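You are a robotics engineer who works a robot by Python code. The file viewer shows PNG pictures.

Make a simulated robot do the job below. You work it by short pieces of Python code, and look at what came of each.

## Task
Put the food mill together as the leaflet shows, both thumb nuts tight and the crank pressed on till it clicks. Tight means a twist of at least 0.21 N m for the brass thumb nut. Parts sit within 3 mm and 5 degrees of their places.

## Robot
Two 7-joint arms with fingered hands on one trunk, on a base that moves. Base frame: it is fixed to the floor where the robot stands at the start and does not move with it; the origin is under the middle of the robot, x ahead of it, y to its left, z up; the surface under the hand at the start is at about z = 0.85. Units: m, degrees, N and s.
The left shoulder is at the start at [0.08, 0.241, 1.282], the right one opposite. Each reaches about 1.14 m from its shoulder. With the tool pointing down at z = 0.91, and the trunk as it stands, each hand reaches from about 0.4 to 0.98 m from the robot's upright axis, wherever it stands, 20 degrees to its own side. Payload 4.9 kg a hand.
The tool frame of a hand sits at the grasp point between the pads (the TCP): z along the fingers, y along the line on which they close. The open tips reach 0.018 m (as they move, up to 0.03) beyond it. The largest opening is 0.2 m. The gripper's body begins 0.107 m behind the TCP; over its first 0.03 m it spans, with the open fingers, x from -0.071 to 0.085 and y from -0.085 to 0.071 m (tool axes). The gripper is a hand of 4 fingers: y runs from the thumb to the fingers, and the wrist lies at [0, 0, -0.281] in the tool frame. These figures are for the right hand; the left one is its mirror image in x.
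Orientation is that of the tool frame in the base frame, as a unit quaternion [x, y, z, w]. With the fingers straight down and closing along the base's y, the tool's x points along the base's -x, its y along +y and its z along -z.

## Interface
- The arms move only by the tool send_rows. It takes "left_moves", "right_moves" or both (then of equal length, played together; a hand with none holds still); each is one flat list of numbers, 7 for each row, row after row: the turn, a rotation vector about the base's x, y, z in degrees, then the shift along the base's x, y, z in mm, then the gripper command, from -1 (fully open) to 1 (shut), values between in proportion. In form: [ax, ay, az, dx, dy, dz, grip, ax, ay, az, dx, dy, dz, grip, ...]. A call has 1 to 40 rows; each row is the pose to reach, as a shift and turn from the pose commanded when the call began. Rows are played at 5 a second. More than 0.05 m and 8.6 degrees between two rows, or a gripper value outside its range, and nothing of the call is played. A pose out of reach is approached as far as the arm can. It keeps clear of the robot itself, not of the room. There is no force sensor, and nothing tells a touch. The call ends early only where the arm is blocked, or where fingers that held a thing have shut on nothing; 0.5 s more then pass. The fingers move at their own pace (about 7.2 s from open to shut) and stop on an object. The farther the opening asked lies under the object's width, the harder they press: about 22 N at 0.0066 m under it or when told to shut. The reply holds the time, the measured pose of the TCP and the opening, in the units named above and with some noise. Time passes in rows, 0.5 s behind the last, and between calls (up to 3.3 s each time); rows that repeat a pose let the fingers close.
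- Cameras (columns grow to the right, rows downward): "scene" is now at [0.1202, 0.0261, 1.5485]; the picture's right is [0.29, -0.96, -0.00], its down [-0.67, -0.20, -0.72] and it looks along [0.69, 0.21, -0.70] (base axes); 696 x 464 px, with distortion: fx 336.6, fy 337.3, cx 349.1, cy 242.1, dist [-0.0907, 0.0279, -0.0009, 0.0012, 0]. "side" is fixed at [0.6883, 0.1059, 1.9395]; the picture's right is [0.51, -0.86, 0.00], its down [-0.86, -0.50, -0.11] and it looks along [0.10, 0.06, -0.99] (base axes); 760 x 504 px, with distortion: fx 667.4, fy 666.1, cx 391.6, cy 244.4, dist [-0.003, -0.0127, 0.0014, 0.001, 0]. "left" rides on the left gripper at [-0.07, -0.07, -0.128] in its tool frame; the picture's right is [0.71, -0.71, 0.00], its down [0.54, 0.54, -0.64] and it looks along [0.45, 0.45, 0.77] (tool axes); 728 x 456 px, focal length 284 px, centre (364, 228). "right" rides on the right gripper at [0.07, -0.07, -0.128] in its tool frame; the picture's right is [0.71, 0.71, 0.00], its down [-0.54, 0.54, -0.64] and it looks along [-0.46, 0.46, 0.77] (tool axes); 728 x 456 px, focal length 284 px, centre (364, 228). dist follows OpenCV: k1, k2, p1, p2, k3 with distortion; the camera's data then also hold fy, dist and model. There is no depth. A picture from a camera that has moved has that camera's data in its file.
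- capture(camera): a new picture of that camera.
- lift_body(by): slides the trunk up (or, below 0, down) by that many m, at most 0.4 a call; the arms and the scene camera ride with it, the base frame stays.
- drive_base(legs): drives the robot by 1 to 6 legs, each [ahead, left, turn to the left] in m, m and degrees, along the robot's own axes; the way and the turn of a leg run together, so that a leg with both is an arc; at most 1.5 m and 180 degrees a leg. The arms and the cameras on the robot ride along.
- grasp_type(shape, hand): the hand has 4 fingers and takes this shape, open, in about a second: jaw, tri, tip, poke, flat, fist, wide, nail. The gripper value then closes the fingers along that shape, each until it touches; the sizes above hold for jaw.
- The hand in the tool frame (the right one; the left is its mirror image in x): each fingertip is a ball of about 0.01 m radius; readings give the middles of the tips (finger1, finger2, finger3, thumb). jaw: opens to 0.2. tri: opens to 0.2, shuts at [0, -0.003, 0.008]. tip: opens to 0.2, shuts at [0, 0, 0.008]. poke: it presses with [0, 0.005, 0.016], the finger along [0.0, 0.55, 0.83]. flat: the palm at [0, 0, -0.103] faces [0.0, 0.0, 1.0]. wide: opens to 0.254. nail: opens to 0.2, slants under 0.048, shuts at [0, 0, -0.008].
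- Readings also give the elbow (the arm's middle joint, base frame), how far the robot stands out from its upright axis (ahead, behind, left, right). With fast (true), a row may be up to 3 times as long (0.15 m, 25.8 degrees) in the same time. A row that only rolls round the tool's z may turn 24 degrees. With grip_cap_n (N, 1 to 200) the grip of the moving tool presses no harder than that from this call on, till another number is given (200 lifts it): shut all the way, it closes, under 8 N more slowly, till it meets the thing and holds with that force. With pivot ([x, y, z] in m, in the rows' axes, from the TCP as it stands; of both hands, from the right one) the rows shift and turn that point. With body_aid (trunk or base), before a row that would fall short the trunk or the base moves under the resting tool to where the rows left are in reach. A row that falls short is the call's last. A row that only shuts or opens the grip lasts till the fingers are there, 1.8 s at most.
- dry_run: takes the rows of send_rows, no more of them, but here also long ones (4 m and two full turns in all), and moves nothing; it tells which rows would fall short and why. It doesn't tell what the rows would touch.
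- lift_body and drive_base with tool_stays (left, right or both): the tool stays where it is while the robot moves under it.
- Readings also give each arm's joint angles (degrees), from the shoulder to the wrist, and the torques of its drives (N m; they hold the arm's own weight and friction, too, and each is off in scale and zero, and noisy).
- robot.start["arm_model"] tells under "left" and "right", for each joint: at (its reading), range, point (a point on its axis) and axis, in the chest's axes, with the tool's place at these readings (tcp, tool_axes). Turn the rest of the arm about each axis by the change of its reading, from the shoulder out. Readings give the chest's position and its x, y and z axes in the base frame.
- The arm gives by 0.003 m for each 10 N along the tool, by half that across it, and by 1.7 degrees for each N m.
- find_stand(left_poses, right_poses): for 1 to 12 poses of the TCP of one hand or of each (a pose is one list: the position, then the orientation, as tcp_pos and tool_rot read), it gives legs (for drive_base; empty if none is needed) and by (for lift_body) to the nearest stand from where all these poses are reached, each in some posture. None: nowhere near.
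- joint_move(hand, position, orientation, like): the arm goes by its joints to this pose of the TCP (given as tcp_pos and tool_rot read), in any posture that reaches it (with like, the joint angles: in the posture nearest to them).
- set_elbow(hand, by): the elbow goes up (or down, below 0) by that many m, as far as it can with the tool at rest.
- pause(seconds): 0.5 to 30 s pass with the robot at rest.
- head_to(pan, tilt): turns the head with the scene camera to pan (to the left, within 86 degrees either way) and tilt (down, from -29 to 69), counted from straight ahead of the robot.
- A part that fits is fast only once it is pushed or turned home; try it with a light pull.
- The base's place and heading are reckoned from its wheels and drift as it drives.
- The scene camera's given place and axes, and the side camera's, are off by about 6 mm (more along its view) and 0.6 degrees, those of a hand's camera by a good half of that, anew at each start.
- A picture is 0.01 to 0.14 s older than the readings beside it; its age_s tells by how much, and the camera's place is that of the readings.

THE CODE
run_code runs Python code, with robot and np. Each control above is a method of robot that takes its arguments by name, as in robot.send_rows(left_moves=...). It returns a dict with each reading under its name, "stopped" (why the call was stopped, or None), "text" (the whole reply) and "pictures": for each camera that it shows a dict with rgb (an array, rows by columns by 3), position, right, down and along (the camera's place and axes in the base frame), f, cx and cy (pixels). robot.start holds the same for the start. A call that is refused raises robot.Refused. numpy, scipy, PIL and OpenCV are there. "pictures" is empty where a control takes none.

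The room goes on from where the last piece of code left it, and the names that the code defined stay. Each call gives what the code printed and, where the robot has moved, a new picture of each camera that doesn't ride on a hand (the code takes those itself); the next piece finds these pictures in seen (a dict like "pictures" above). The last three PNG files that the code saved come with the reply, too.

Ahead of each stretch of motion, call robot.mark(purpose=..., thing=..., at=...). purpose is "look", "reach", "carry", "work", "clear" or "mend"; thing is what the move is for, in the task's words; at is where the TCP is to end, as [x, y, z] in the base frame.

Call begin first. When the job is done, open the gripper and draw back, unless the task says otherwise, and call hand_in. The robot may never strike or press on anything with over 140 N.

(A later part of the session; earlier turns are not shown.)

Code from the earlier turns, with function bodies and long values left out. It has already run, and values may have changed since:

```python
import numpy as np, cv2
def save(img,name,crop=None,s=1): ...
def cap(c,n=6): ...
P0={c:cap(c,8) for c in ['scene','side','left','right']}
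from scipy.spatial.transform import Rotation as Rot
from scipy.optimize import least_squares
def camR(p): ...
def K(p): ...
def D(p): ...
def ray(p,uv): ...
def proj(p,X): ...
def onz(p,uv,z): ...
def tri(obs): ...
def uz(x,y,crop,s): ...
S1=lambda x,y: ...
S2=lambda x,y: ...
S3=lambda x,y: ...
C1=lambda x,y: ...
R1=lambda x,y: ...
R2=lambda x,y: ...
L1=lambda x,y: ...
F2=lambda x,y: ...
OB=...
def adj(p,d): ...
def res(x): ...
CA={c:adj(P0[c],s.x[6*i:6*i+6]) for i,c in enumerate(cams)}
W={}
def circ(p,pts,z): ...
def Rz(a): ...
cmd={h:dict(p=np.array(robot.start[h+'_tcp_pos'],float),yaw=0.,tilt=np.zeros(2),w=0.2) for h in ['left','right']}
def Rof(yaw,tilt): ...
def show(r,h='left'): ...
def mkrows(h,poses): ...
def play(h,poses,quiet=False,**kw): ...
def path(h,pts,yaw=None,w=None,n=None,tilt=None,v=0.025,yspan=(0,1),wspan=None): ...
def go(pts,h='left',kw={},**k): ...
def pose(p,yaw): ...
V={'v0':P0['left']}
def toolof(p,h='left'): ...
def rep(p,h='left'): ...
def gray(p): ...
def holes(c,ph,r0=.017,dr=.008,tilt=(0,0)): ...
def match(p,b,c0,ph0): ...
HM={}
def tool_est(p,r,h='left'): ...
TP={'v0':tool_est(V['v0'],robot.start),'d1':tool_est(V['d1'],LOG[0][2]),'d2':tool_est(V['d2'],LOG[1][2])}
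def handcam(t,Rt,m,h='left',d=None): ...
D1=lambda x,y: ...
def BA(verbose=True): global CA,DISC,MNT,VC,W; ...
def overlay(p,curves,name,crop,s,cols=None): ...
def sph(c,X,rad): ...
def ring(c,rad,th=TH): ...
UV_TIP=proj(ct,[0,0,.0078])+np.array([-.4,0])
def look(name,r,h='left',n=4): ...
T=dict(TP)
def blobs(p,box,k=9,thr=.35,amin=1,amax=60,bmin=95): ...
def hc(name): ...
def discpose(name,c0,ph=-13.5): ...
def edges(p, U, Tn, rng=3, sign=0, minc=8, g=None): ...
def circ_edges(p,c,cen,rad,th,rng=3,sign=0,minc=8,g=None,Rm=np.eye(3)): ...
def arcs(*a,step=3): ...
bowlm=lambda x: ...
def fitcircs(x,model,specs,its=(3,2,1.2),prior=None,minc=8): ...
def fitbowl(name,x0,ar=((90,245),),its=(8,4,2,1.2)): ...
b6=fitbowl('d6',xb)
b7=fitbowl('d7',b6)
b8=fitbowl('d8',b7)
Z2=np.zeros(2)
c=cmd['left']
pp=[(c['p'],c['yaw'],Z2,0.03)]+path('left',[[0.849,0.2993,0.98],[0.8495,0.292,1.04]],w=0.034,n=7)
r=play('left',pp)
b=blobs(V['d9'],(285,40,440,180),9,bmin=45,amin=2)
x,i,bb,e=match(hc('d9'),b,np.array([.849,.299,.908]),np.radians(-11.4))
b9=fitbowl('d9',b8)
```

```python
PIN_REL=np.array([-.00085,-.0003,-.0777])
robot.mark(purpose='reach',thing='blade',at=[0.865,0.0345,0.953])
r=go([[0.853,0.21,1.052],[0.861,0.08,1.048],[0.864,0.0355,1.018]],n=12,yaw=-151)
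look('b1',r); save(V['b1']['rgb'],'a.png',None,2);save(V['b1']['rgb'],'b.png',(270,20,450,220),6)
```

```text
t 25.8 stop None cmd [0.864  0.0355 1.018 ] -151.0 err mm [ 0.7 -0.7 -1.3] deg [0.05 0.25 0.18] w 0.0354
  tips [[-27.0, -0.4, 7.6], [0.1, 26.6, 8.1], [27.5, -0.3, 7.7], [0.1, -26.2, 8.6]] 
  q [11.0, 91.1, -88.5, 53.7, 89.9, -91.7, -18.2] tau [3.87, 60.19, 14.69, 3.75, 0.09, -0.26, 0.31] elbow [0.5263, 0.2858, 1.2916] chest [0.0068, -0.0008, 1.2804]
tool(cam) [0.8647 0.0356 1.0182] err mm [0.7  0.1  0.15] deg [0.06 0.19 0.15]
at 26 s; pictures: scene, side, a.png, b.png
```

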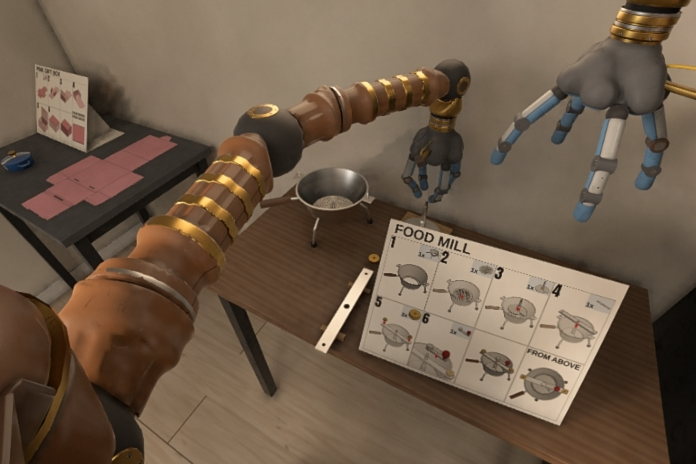

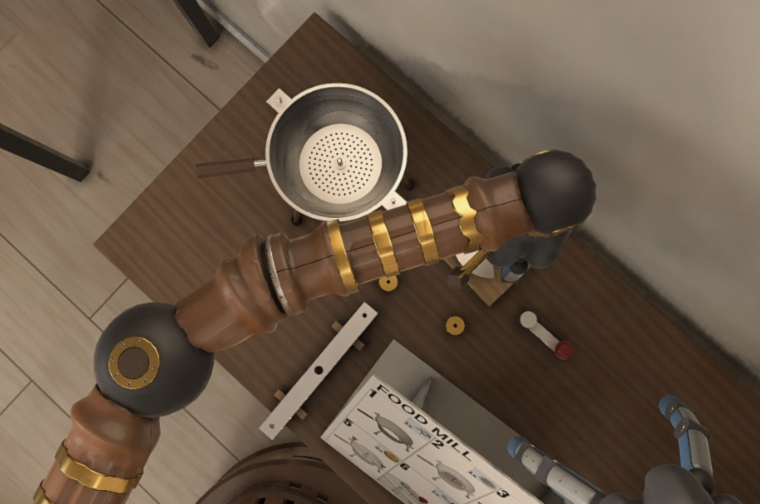

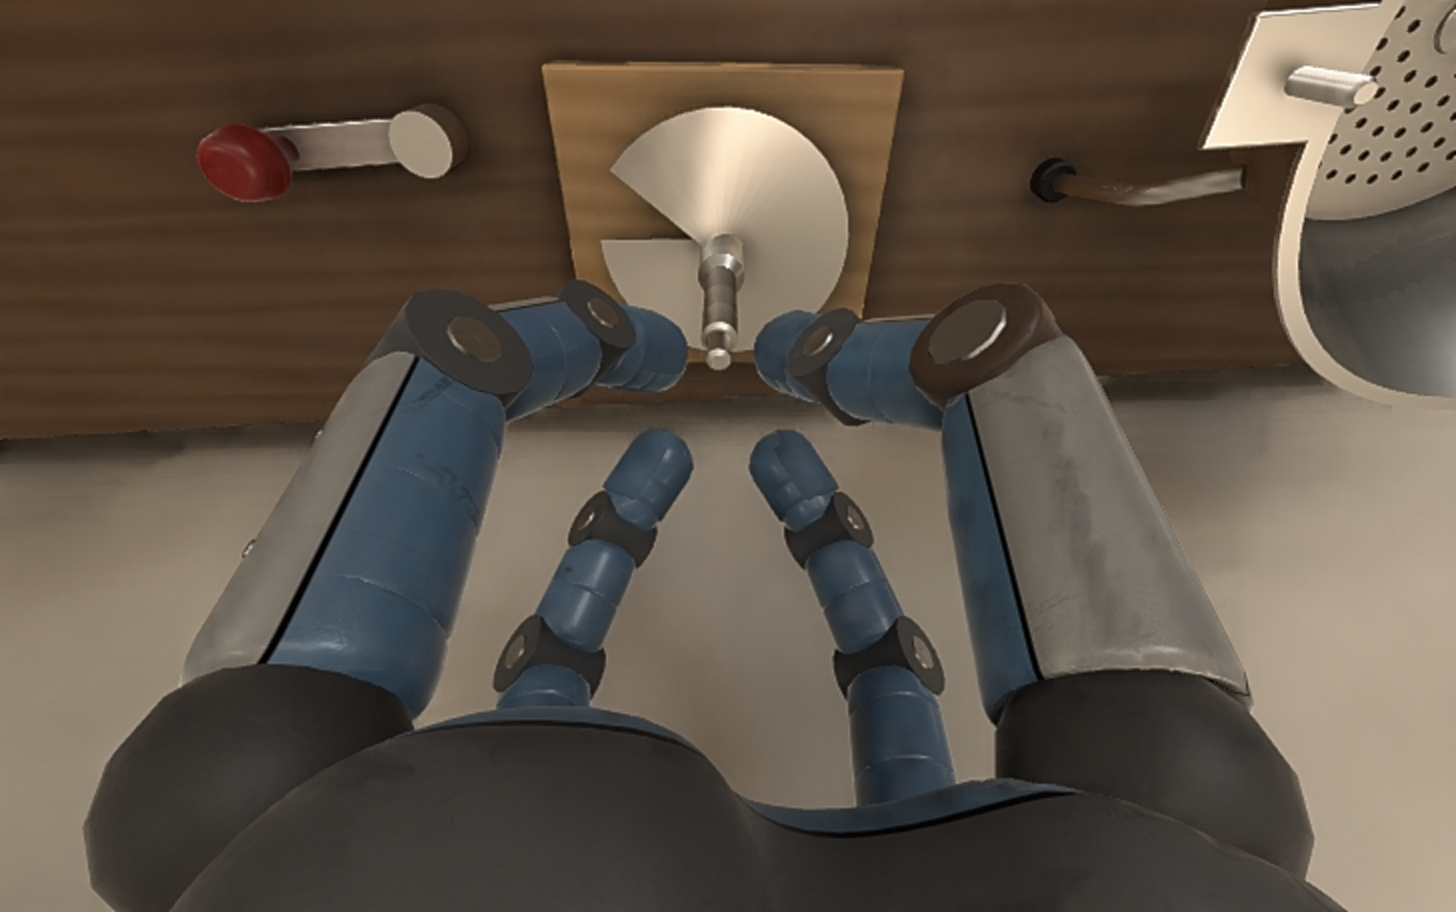

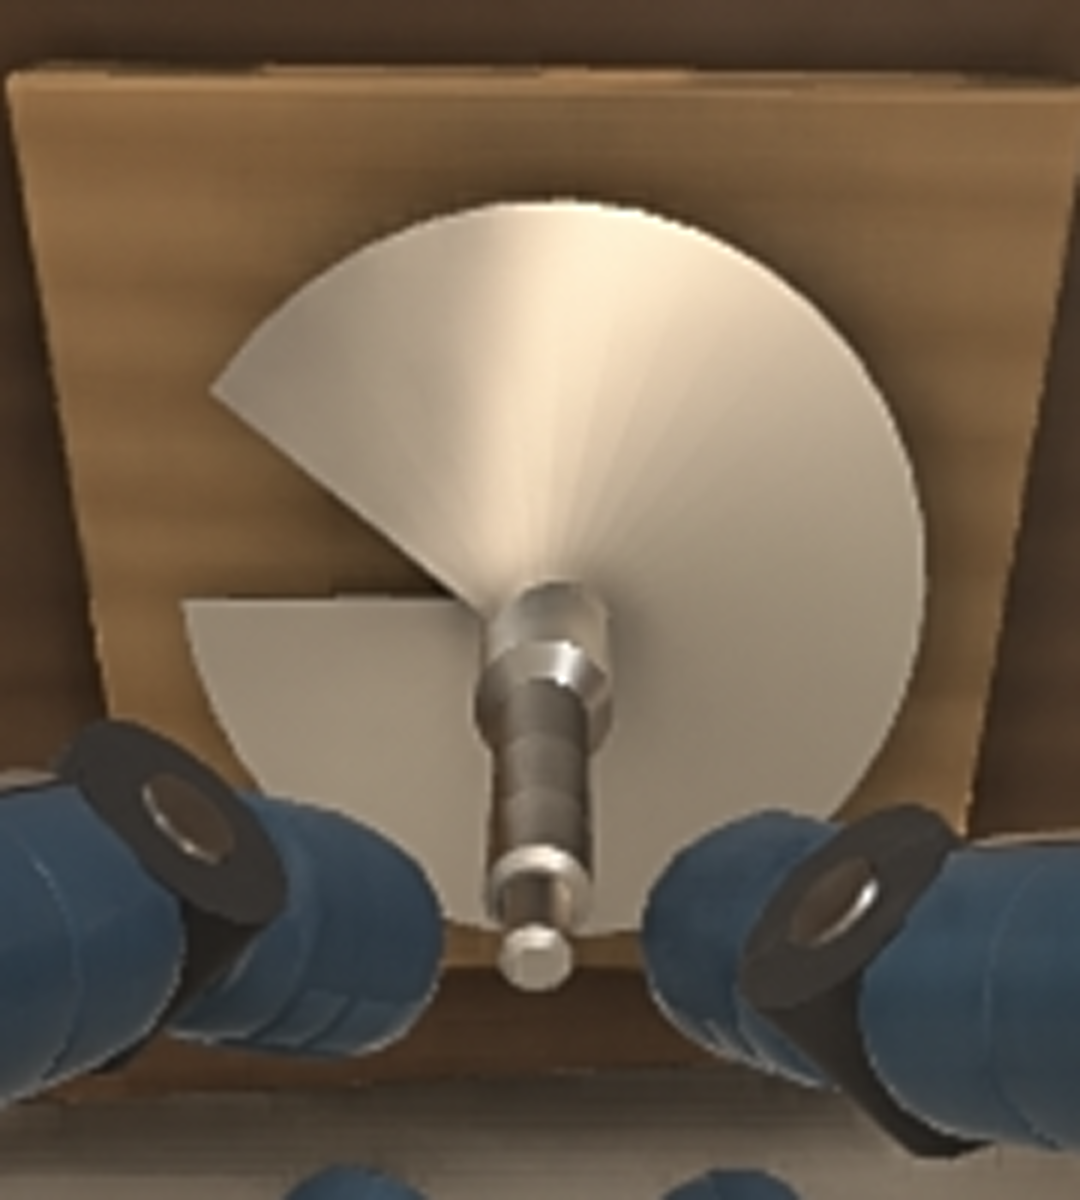

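```python
Bz=lambda x,y:uz(x,y,(270,20),6); D5=lambda x,y:uz(x,y,(55,115),8)
OB['sp_top'].update(b1=Bz(536,963),d5=D5(138,953))
OB['bl_hi'].update(b1=Bz(208,390),d5=D5(130,266));OB['bl_lo'].update(b1=Bz(183,601),d5=D5(324,426))
OB['studR'].update(d5=D5(1100,515),b1=F2(1366,93),d6=uz(243,622,(40,240),8))
OB['studL'].update(d5=uz(503,548,(490,135),12),d6=uz(545,622,(580,240),8))
OB['nut1'].update(d5=F2(299.5,9),d6=F2(90,38),d9=F2(317,13));OB['nut2'].update(d5=F2(37,66),d9=F2(57,72))
OB['hub'].update(b1=F2(420.5,144))
for n in ['earR1','earR2','tabc','hend','blk1','blk4']: OB.pop(n,None)
for k in ['d5','d6','d9','b1']: TP[k]=T[k]
import inspect
def BA(verbose=True):
    global MNT,CA,W,DISC,VC
    vs=list(TP);fc=['side','scene','right'];names=list(OB);nv=len(vs)
    def unpack(x):
        cs={c:adj(P0[c],x[6*i:6*i+6]) for i,c in enumerate(fc)};m=x[18:24]
        for j,v in enumerate(vs): cs[v]=handcam(*TP[v],m,d=x[30+6*j:36+6*j])
        return cs,m,x[24:30],x[30+6*nv:].reshape(-1,3)
    byc={}
    for j,n in enumerate(names):
        for c,uv in OB[n].items(): byc.setdefault(c,[]).append((j,uv))
    def res(x):
        cs,m,dk,X=unpack(x);r=[(proj(handcam(np.zeros(3),np.eye(3),m),[0,0,.0078])-UV_TIP)/.4]
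        for i in range(4):
            k=1 if i<2 else .6
            r+=[x[6*i:6*i+3]/(.005*k),x[6*i+3:6*i+6]/(np.radians(.5)*k)]
        for j in range(nv): r+=[x[30+6*j:33+6*j]/.00035,x[33+6*j:36+6*j]/np.radians(.07)]
        for k,(i,b) in HM.items(): r.append(((proj(cs[k],holes(dk[:3],dk[3],dk[4],dk[5]))[i]-b)/.25).ravel())
        for c,l in byc.items(): r.append(((proj(cs[c],X[[j for j,_ in l]])-np.array([u for _,u in l]))/.35).ravel())
        return np.concatenate(r)
    x=np.r_[np.zeros(24),.575,.324,.855,np.radians(-13.5),.017,.008,np.zeros(6*nv)]
    cs=unpack(np.r_[x,np.zeros(3)])[0]
    x=np.r_[x,np.array([tri([(cs[c],uv) for c,uv in OB[n].items()])[0] for n in names]).ravel()]
    s=least_squares(res,x,loss='soft_l1',f_scale=1.5,x_scale=.001)
    VC,MNT,DISC,X=unpack(s.x);W=dict(zip(names,X));sd=np.sqrt(np.diag(np.linalg.inv(s.jac.T@s.jac)))
    print('mount',MNT,sd[18:24],'\ndisc',DISC,sd[24:30],'cost',s.cost)
    print({v:np.round(s.x[30+6*j:33+6*j]*1e3,1).tolist() for j,v in enumerate(vs)})
    for n in (names if verbose is True else verbose): print(n,W[n],{c:np.round(proj(VC[c],W[n])-uv,1).tolist() for c,uv in OB[n].items()})
BA(['nut1','nut2','hub','sp_top','bl_hi','bl_lo','studR','studL','barF','barM','barN','leafTL','leafBL'])
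def fitcurves(x,curves,its=(4,2,1.2),prior=None,minc=6,pts=[]):
    # curves: (pic,cam,f(x,s)->3D,s,sign[,gray]); pts: (cam,f(x),uv,weight)
    for rng in its:
        Ed=[]
        for cv in curves:
            p,c,f,s_,sg=cv[:5];U=proj(c,f(x,s_));Tn=proj(c,f(x,s_+1e-4))-U;E,N,ok=edges(p,U,Tn,rng,sg,minc,cv[5] if len(cv)>5 else None);Ed.append((E[ok],N[ok],s_[ok]))
        def res(x):
            r=[((np.atleast_2d(proj(cv[1],cv[2](x,e[2])))-e[0])*e[1]).sum(1) for cv,e in zip(curves,Ed) if len(e[2])]
            r+=[np.tile(proj(c,f(x))-uv,w) for c,f,uv,w in pts]
            return np.concatenate(r+([prior(x)] if prior else []))
        s=least_squares(res,x,loss='soft_l1',f_scale=.3,x_scale=.001);x=s.x
    print('n',[len(e[2]) for e in Ed],'med',round(np.median(np.abs(s.fun)),3));return x
blue=lambda p:p['rgb'][:,:,2].astype(float)
def helix(x,s): # x: cx,cy,z0,phi0,R,H
    a=x[3]+s*np.radians(320);return np.c_[x[0]+x[4]*np.cos(a),x[1]+x[4]*np.sin(a),x[2]+x[5]*s]
ss=np.linspace(.01,.99,120)
xh=fitcurves(np.array([.865,.0345,.869,np.radians(-106),.059,.025]),[(V['b1'],VC['b1'],helix,ss[(ss<.1)|(ss>.45)],1,blue(V['b1'])),(V['d5'],VC['d5'],helix,ss[(ss>.25)&(ss<.5)|(ss>.68)],1,blue(V['d5'])),(P0['side'],VC['side'],helix,ss,1,blue(P0['side']))],
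  pts=[(VC[v],(lambda x,s=s:helix(x,np.array([s]))),np.array(OB[n][v]),3) for v in ['b1','d5'] for n,s in [('bl_lo',0.),('bl_hi',1.)]])
print(xh,np.degrees(xh[3]))
```

```text
mount [ 0.0017 -0.0013 -0.0012 -0.0042 -0.0002 -0.0012] [0.0004 0.0004 0.0006 0.0012 0.0013 0.0014] 
disc [ 0.5724  0.3242  0.8533 -0.2346  0.017   0.008 ] [0.0003 0.0003 0.0007 0.0013 0.     0.    ] cost 65.6192668851373
{'v0': [-0.1, -0.1, 0.1], 'd1': [0.3, 0.1, 0.2], 'd2': [-0.2, 0.3, 0.1], 'd5': [-0.7, 0.0, -0.4], 'd6': [0.3, -0.3, -0.6], 'd9': [-0.1, -0.1, 0.1], 'b1': [0.4, 0.1, 0.3]}
nut1 [0.728  0.1419 0.8669] {'side': [-0.2, -0.2], 'scene': [-0.1, 0.0], 'right': [0.1, 0.0], 'd1': [0.7, -0.0], 'd2': [-0.2, -0.1], 'd5': [-0.2, 0.2], 'd6': [-0.1, 0.2], 'd9': [-0.1, -0.1]}
nut2 [0.7212 0.0145 0.8667] {'side': [-0.1, 0.1], 'right': [0.1, -0.0], 'd5': [0.0, 0.0], 'd9': [-0.0, 0.1]}
hub [ 0.7877 -0.0809  0.8702] {'side': [-0.1, 0.2], 'right': [0.1, -0.1], 'b1': [0.0, 0.2]}
sp_top [0.8641 0.0342 0.9816] {'side': [0.6, 0.1], 'right': [0.0, -0.1], 'scene': [-0.3, -0.6], 'b1': [0.1, -0.2], 'd5': [0.0, 0.1]}
bl_hi [0.8153 0.0006 0.8947] {'side': [-0.1, 0.1], 'right': [-0.3, 0.1], 'b1': [0.0, 0.1], 'd5': [-0.0, -0.1]}
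bl_lo [ 0.8477 -0.0227  0.8689] {'side': [-0.1, -0.6], 'right': [0.1, 0.0], 'b1': [-0.3, 0.1], 'd5': [0.0, -0.2]}
studR [0.826  0.1896 1.0048] {'side': [-0.0, 0.1], 'right': [-0.2, -0.3], 'scene': [-0.3, -0.1], 'd1': [-0.5, 0.2], 'd5': [0.0, -0.2], 'b1': [0.1, 0.2], 'd6': [0.1, -0.2]}
studL [0.8721 0.4082 1.0056] {'side': [-0.3, -0.2], 'right': [0.0, -0.1], 'scene': [0.7, -0.7], 'd5': [0.0, -0.3], 'd6': [-0.1, 0.1]}
barF [0.6628 0.1472 0.8728] {'side': [0.1, -0.0], 'scene': [-0.0, 0.2], 'right': [0.1, 0.1], 'd1': [-0.0, 0.0]}
barM [0.5522 0.1659 0.8729] {'side': [-0.0, 0.0], 'scene': [0.0, 0.0], 'd2': [0.0, 0.0]}
barN [0.4414 0.1849 0.8732] {'side': [-0.1, -0.0], 'scene': [0.1, -0.0], 'right': [0.0, -0.1]}
leafTL [0.6102 0.0918 1.1184] {'side': [0.1, 0.0], 'scene': [-0.1, 0.1], 'right': [-0.0, 0.1]}
leafBL [0.4614 0.1105 0.8561] {'side': [0.0, 0.0], 'scene': [-0.0, -0.0]}
n [77, 68, 120] med 0.194
[ 0.8642  0.0338  0.8642 -1.8287  0.0593  0.0281] -104.77770165640551
at 26 s; pictures: none, as the robot has not moved
```

```python
def helix(x,s):
    s=np.clip(s,0,None);a=x[3]+s*np.radians(320);return np.c_[x[0]+x[4]*np.cos(a),x[1]+x[4]*np.sin(a),x[2]+x[5]*s**x[6]]
xh=fitcurves(np.array([.8642,.034,.869,np.radians(-106),.059,.026,1.5]),[(V['b1'],VC['b1'],helix,ss[(ss<.1)|(ss>.45)],1,blue(V['b1'])),(V['d5'],VC['d5'],helix,ss[(ss>.25)&(ss<.5)|(ss>.68)],1,blue(V['d5'])),(P0['side'],VC['side'],helix,ss,1,blue(P0['side']))],
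  pts=[(VC[v],(lambda x,s=s:helix(x,np.array([s]))),np.array(OB[n][v]),3) for v in ['b1','d5'] for n,s in [('bl_lo',0.),('bl_hi',1.)]])
print(xh,np.degrees(xh[3]))
pp=path('left',[[0.8633,0.0345,0.99],[0.8633,0.0343,0.953]],w=0.028,n=6)
pp+=[(pp[-1][0],-151,Z2,0.0)]*2
r=play('left',pp)
look('b2',r); save(V['b2']['rgb'],'a.png',(240,30,480,290),4)
```

```text
n [77, 68, 120] med 0.077
[ 0.8642  0.034   0.8685 -1.8475  0.0592  0.0264  1.6913] -105.85554424240873
t 28.8 stop None cmd [0.8633 0.0343 0.953 ] -151.0 err mm [-0.3 -0.9 -1.3] deg [0.05 0.25 0.18] w 0.0094
  tips [[-13.0, -0.6, 7.5], [-0.7, 13.2, 7.1], [12.2, -0.1, 8.4], [-0.9, -13.0, 7.1]] 
  q [10.8, 86.7, -90.5, 53.4, 87.6, -87.5, -18.2] tau [5.55, 63.31, 15.42, 3.38, -0.07, -0.2, 0.23] elbow [0.5288, 0.2853, 1.2543] chest [0.0076, -0.0004, 1.2817]
tool(cam) [0.8636 0.035  0.9515] err mm [ 0.31  0.73 -1.52] deg [0.14 0.09 0.13]
at 29 s; pictures: scene, side, a.png
```

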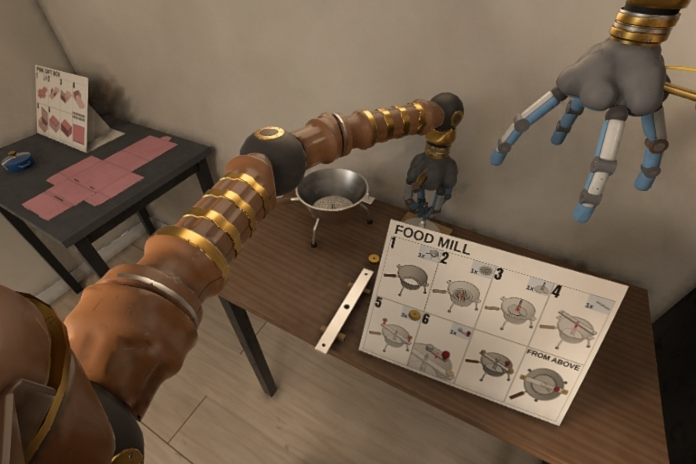

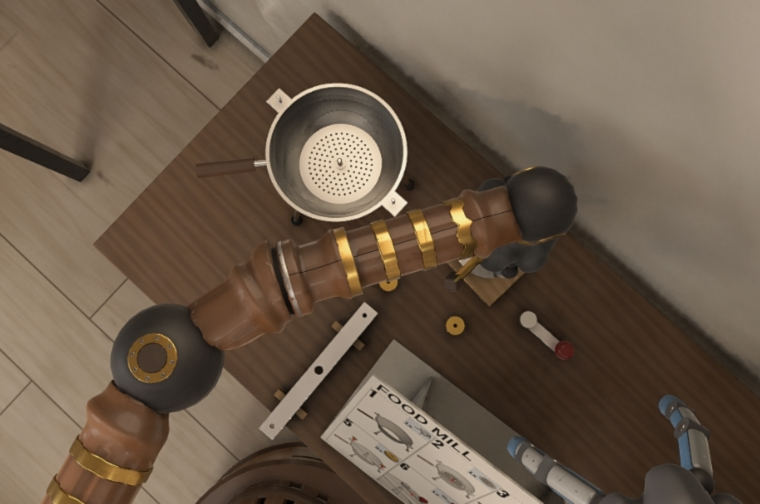

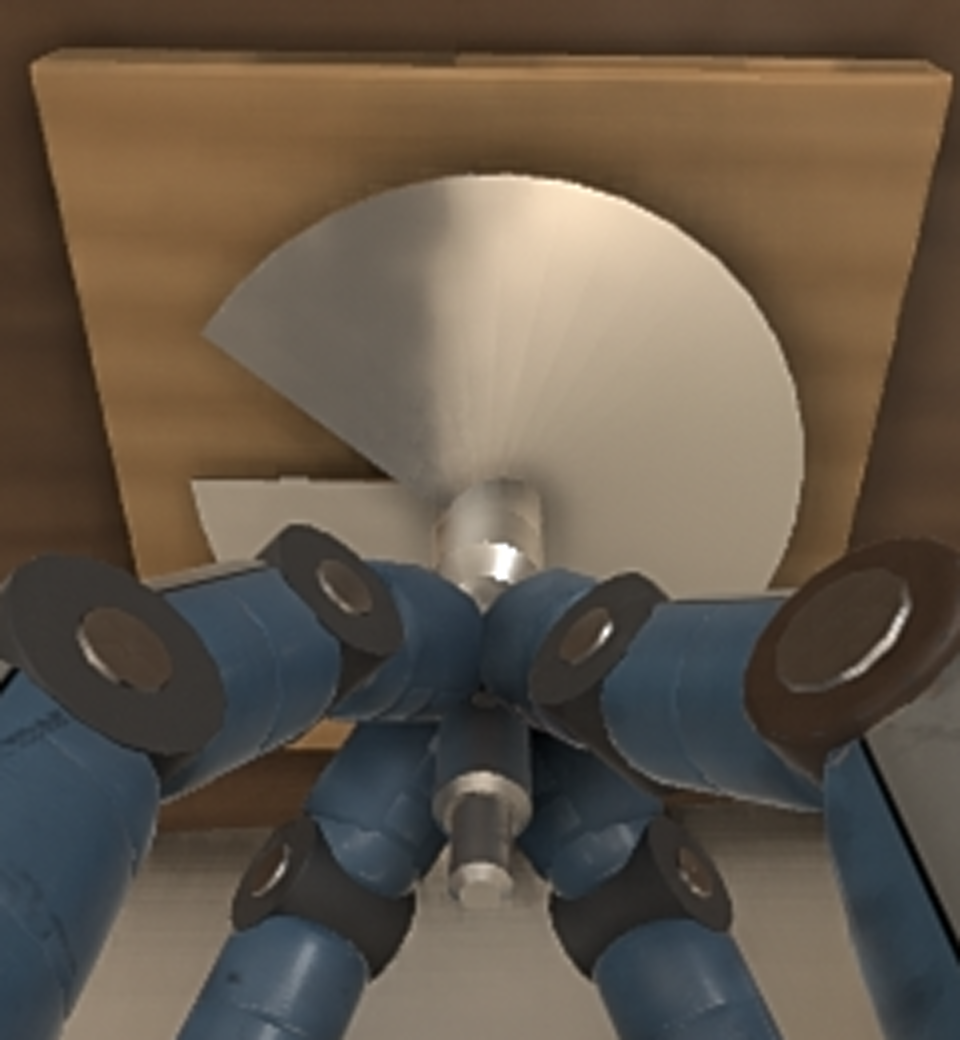

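```python
BL=np.array([0,0,.0025,0,xh[4],xh[5],xh[6]]); SPH=W['sp_top'][2]-(xh[2]-.0025)
def bR(x): return Rot.from_rotvec([x[3],x[4],0])*Rot.from_rotvec([0,0,x[5]])
def bl_h(x,s): return bR(x).apply(helix(BL,s))+x[:3]
def bl_e(k): return lambda x,s: bR(x).apply(helix(BL,np.array([k]))*np.c_[s,s,np.ones_like(s)])+x[:3]
def bladepose(name,x0,top=None):
    p=V[name];c=hc(name);g=blue(p)
    x=fitcurves(np.array(x0,float),[(p,c,bl_h,ss[(ss<.06)|(ss>.46)],0,g),(p,c,bl_e(0.),np.linspace(.4,.97,15),0,g),(p,c,bl_e(1.),np.linspace(.35,.97,15),0,g)],
       pts=[] if top is None else [(c,lambda x:bR(x).apply([0,0,SPH])+x[:3],np.array(top),8)],minc=3)
    print('blade foot',x[:3],'rel',np.round((x[:3]-T[name][0])*1e3,1),'tilt,yaw',np.degrees(x[3:]));return x
xb2=bladepose('b2',[.8642,.034,.866,0,0,xh[3]],uz(481,893,(240,30),4))
robot.mark(purpose='carry',thing='blade',at=[0.849,0.299,0.995])
r=go([[0.8633,0.0343,1.01]],n=6)
look('b3',r); save(V['b3']['rgb'],'a.png',(240,30,480,290),4)
xb3=bladepose('b3',np.r_[xb2[:3]-T['b2'][0]+T['b3'][0],xb2[3:]],uz(481,893,(240,30),4))
```

```text
n [68, 15, 15] med 0.19
blade foot [0.8629 0.0345 0.8664] rel [ -0.4   0.3 -85.1] tilt,yaw [   0.3347    0.9683 -105.7168]
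t 30.3 stop None cmd [0.8633 0.0343 1.01  ] -151.0 err mm [ 0.5 -1.  -1.3] deg [-0.03  0.11  0.18] w 0.0094
  tips [[-13.0, -0.6, 7.5], [-0.7, 13.2, 7.1], [12.2, -0.1, 8.4], [-0.9, -13.0, 7.1]] 
  q [10.9, 90.8, -89.2, 53.9, 90.0, -90.9, -17.9] tau [5.29, 61.6, 15.53, 2.68, 0.05, -0.31, 0.24] elbow [0.5289, 0.2846, 1.2884] chest [0.0061, -0.0015, 1.28]
tool(cam) [0.8651 0.034  1.0094] err mm [ 1.82 -0.33 -0.64] deg [0.15 0.04 0.13]
n [67, 15, 14] med 0.106
blade foot [0.8645 0.0336 0.9243] rel [  0.1  -0.  -84.8] tilt,yaw [   0.1023    0.4863 -105.7616]
at 30 s; pictures: scene, side, a.png
```

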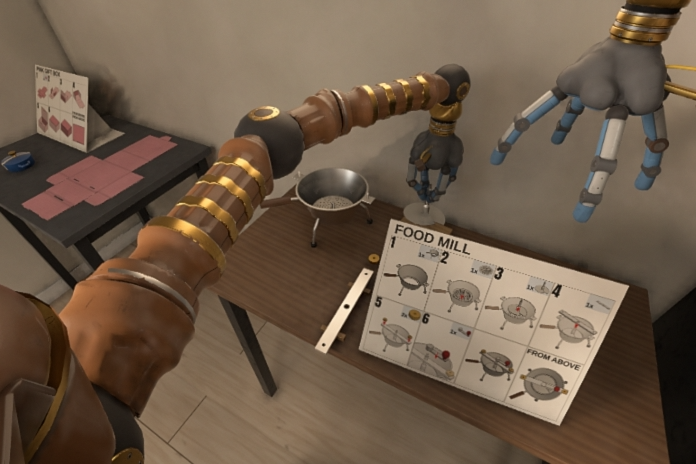

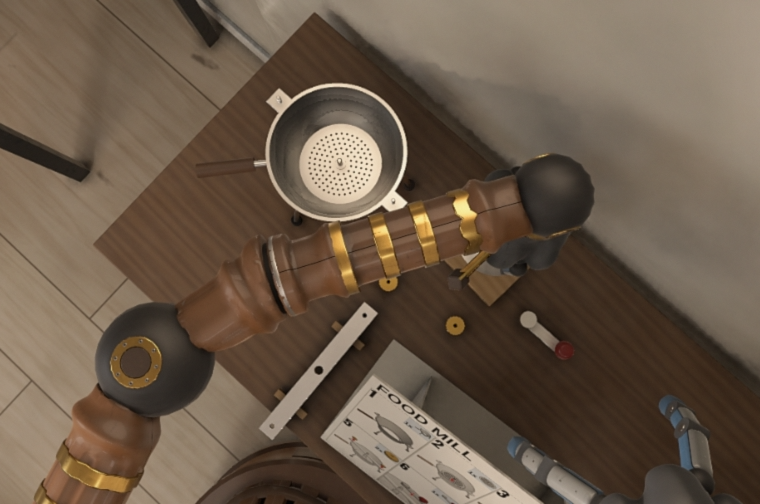

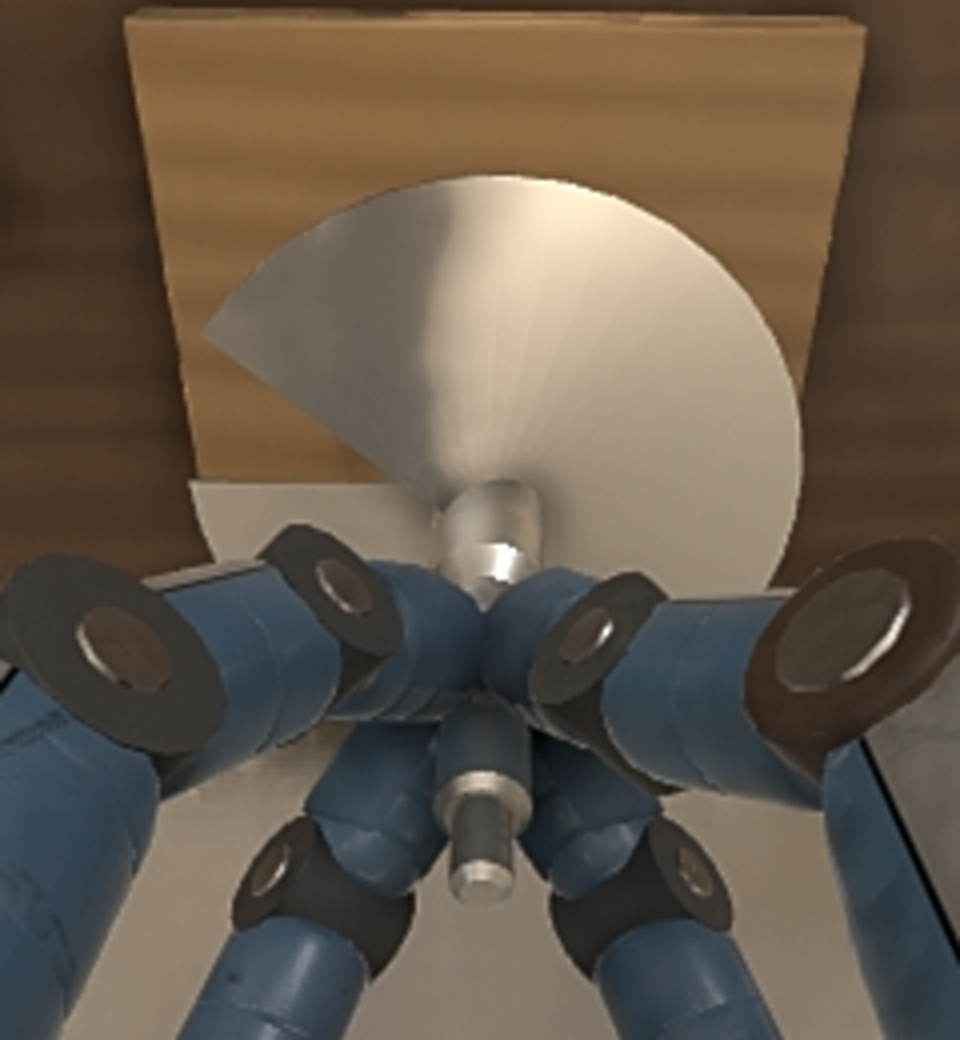

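```python
r=go([[0.861,0.045,1.085],[0.857,0.11,1.118],[0.851,0.24,1.118],[0.8485,0.293,1.095],[0.848,0.2993,1.055],[0.848,0.2993,1.025]],n=18,yaw=-147)
look('b4',r); save(V['b4']['rgb'],'a.png',(140,0,590,290),3)
TOPUV=uz(482,890,(240,30),4)
xb4=bladepose('b4',np.r_[xb3[:3]-T['b3'][0]+T['b4'][0],xb3[3:5],xb3[5]+np.radians(4)],TOPUV)
bb=fitbowl('b4',b9); print('foot - pin base',(xb4[:3]-bb-PIN_REL)*1e3)
```

```text
t 35.0 stop None cmd [0.848  0.2993 1.025 ] -147.0 err mm [ 0.8 -1.5  0.4] deg [ 0.08  0.14 -0.37] w 0.0094
  tips [[-13.0, -0.6, 7.5], [-0.7, 13.2, 7.1], [12.2, -0.1, 8.4], [-0.9, -13.0, 7.1]] 
  q [36.3, 90.7, -87.0, 66.9, 89.3, -92.8, -26.7] tau [4.99, 59.34, 17.46, 3.83, -0.17, -0.11, 0.44] elbow [0.4644, 0.4695, 1.2905] chest [0.0074, -0.0009, 1.282]
tool(cam) [0.8477 0.2993 1.0256] err mm [-0.25 -0.04  0.6 ] deg [-0.02  0.12 -0.3 ]
n [66, 15, 14] med 0.186
blade foot [0.8484 0.2984 0.9408] rel [  0.2  -0.2 -84.7] tilt,yaw [  -0.1266    0.1962 -102.3606]
n 79 med 0.078
bowl [0.8493 0.2983 0.9859]
foot - pin base [-0.0336  0.3293 32.5848]
at 35 s; pictures: scene, side, a.png
```

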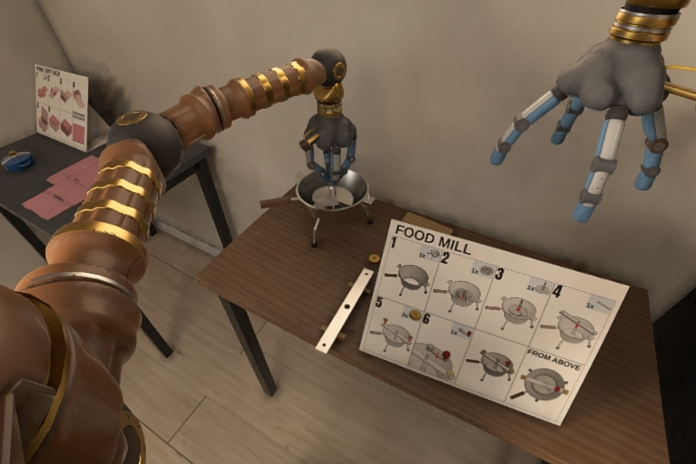

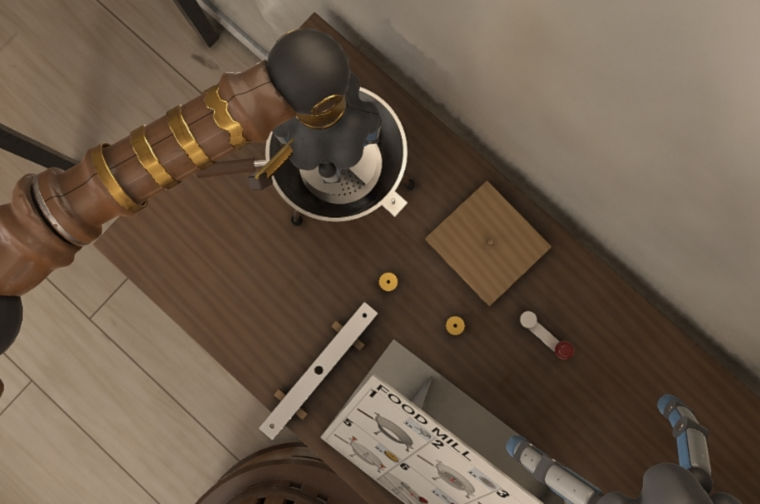

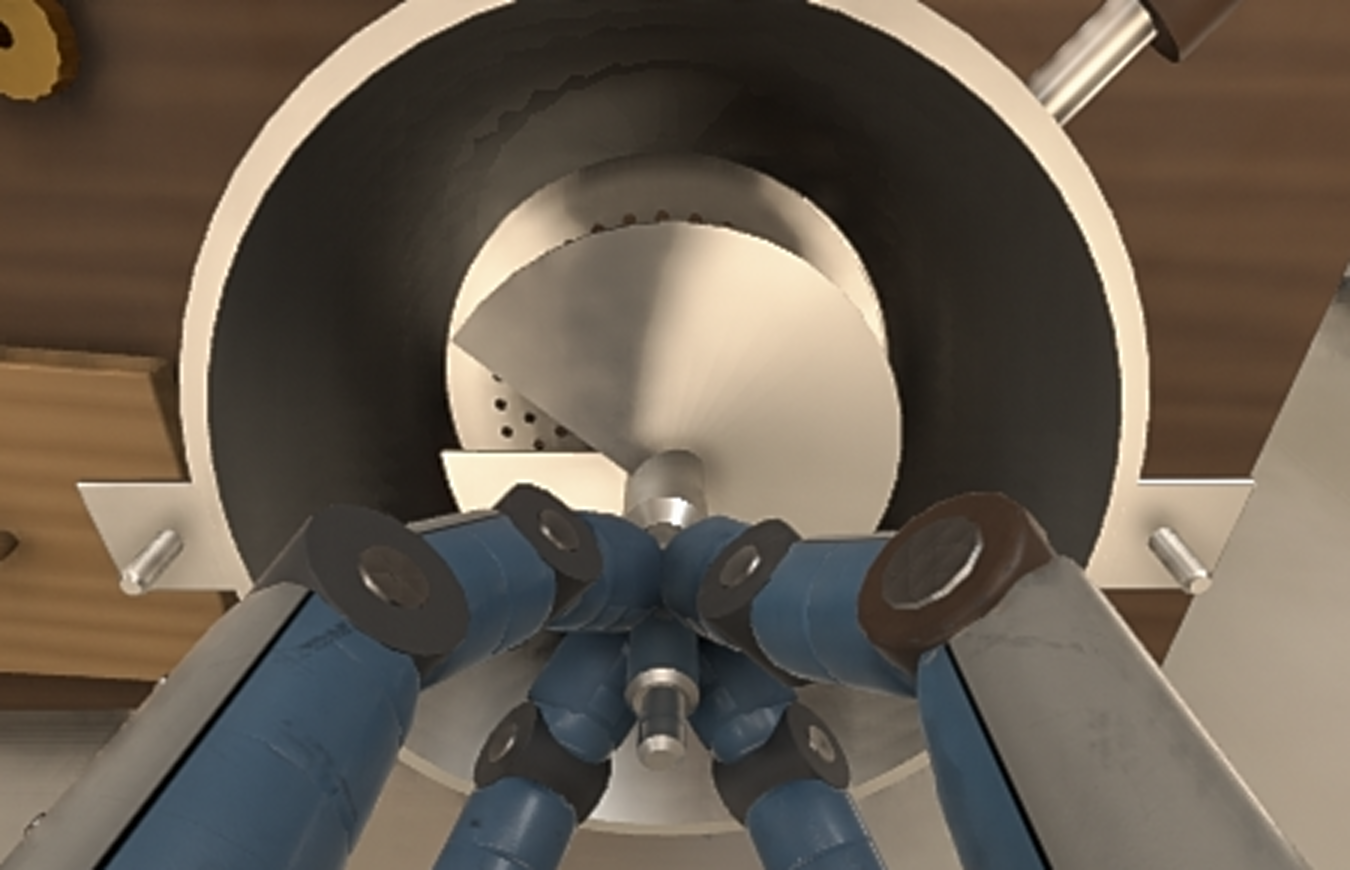

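```python
r=go([[0.848,0.2991,1.010]],n=3)
if r['left_joint torques'][1]>55.5:
    r=go([[0.848,0.2991,0.9925]],n=4)
look('b5',r); save(V['b5']['rgb'],'a.png',(140,0,590,290),3)
xb5=bladepose('b5',np.r_[xb4[:3]-T['b4'][0]+T['b5'][0],xb4[3:]],TOPUV)
bb=fitbowl('b5',b9); print('foot - pin base',(xb5[:3]-bb-PIN_REL)*1e3)
```

```text
t 35.9 stop None cmd [0.848  0.2991 1.01  ] -147.0 err mm [-0.3  0.2 -0.2] deg [ 0.08  0.14 -0.37] w 0.0094
  tips [[-11.7, 0.1, 7.4], [-0.7, 13.2, 7.1], [12.2, -0.1, 8.4], [-0.9, -13.0, 7.1]] 
  q [36.3, 90.2, -88.2, 66.9, 89.2, -91.5, -26.6] tau [4.25, 59.02, 17.97, 3.64, 0.19, -0.2, 0.35] elbow [0.4655, 0.4718, 1.2812] chest [0.0075, -0.0009, 1.2821]
t 36.8 stop None cmd [0.848  0.2991 0.9925] -147.0 err mm [ 0.8 -1.8  2.1] deg [ 0.08  0.14 -0.37] w 0.0094
  tips [[-11.7, 0.1, 7.4], [-0.7, 13.2, 7.1], [12.2, -0.1, 8.4], [-0.9, -13.0, 7.1]] 
  q [36.3, 88.9, -88.5, 66.9, 88.2, -90.7, -26.7] tau [5.5, 55.76, 15.55, 3.27, -0.17, 0.0, 0.26] elbow [0.4658, 0.4713, 1.2771] chest [0.0072, -0.001, 1.2821]
tool(cam) [0.8482 0.2995 0.9939] err mm [0.22 0.41 1.43] deg [ 0.1  -0.04 -0.26]
n [66, 15, 13] med 0.149
blade foot [0.8486 0.2984 0.9094] rel [  0.1  -0.  -84.8] tilt,yaw [  -0.0357    0.2444 -102.2179]
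n 80 med 0.184
bowl [0.8492 0.299  0.986 ]
foot - pin base [ 0.2818 -0.3514  1.1362]
at 37 s; pictures: scene, side, a.png
```

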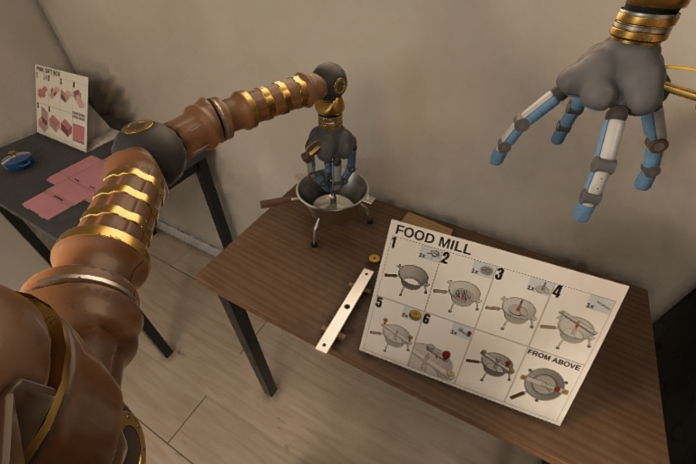

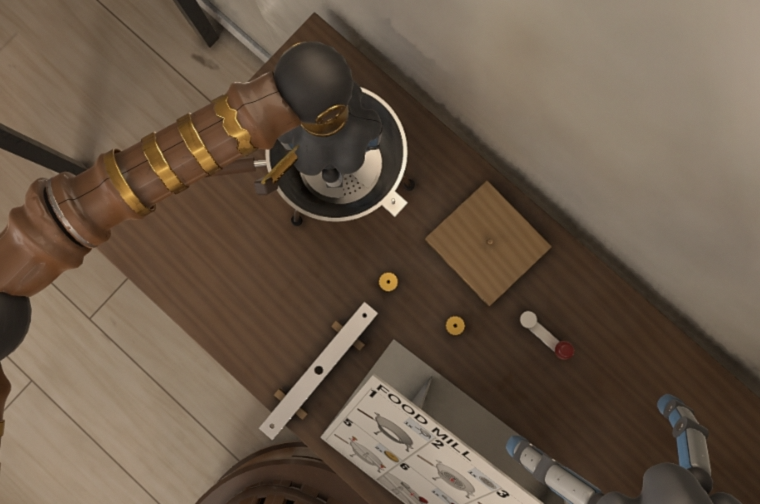

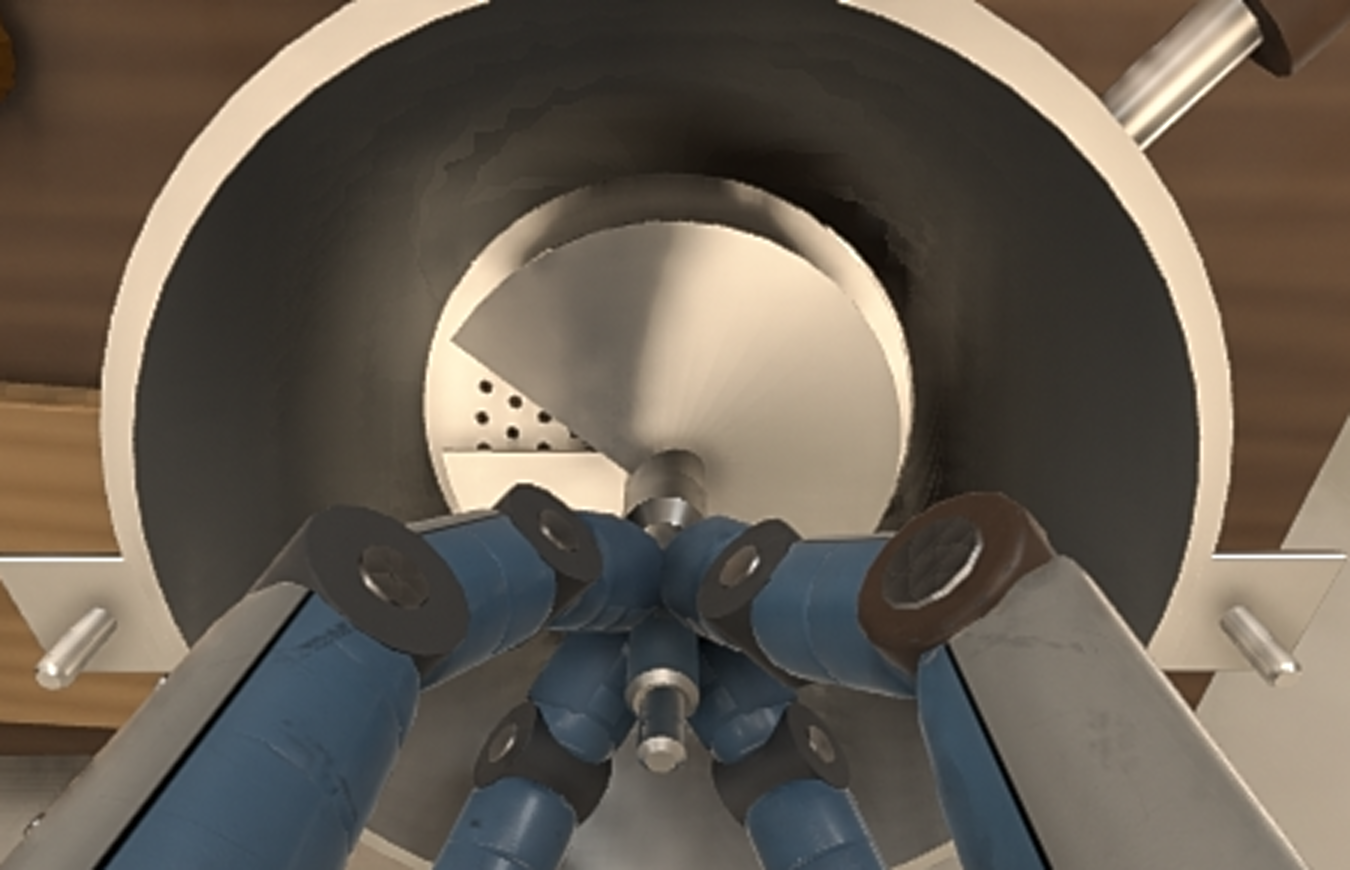

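```python
robot.mark(purpose='clear',thing='blade',at=[0.845,0.298,1.06])
c=cmd['left']
pp=[(c['p'],c['yaw'],Z2,0.04)]+path('left',[[0.848,0.299,1.03],[0.846,0.2985,1.062]],w=0.062,n=5)
r=play('left',pp)
look('b6',r); save(V['b6']['rgb'],'b.png',(140,0,590,290),3)
robot.mark(purpose='reach',thing='bar',at=[0.5523,0.1667,0.877])
TB=np.array([-5.91,1.01])
r=go([[0.80,0.292,1.08],[0.68,0.26,1.06],[0.585,0.215,1.0],[0.555,0.179,0.94]],yaw=-234.7,tilt=TB,n=20)
look('r1',r); save(V['r1']['rgb'],'a.png',None,2)
```

```text
t 39.5 stop None cmd [0.846  0.2985 1.062 ] -147.0 err mm [-0.1 -0.6  1.1] deg [ 0.08  0.14 -0.37] w 0.0614
  tips [[-41.6, 0.0, 8.1], [0.0, 40.3, 8.5], [40.4, 0.1, 8.0], [-0.3, -39.3, 8.1]] 
  q [36.2, 92.7, -85.3, 66.7, 90.5, -95.2, -26.6] tau [3.29, 56.94, 17.76, 3.15, 0.03, -0.3, 0.39] elbow [0.4646, 0.4708, 1.3088] chest [0.0078, 0.0007, 1.2838]
tool(cam) [0.8461 0.2981 1.0622] err mm [ 0.13 -0.37  0.16] deg [ 0.11  0.06 -0.19]
t 43.8 stop None cmd [0.555 0.179 0.94 ] -234.7 err mm [-0.3 -1.2  0.7] deg [ 0.18 -0.11 -0.02] w 0.0614
  tips [[-41.6, 0.0, 8.1], [0.0, 40.3, 8.5], [40.4, 0.1, 8.0], [-0.3, -39.3, 8.1]] 
  q [54.7, 81.1, -92.8, 124.0, 83.7, -87.6, -75.5] tau [5.65, 38.26, 17.21, 4.31, -0.04, 0.13, 0.38] elbow [0.3697, 0.5781, 1.2117] chest [0.0067, 0.0005, 1.2814]
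tool(cam) [0.5544 0.1795 0.94  ] err mm [-0.63  0.52  0.04] deg [ 0.29 -0.14  0.02]
at 44 s; pictures: scene, side, b.png, a.png
```

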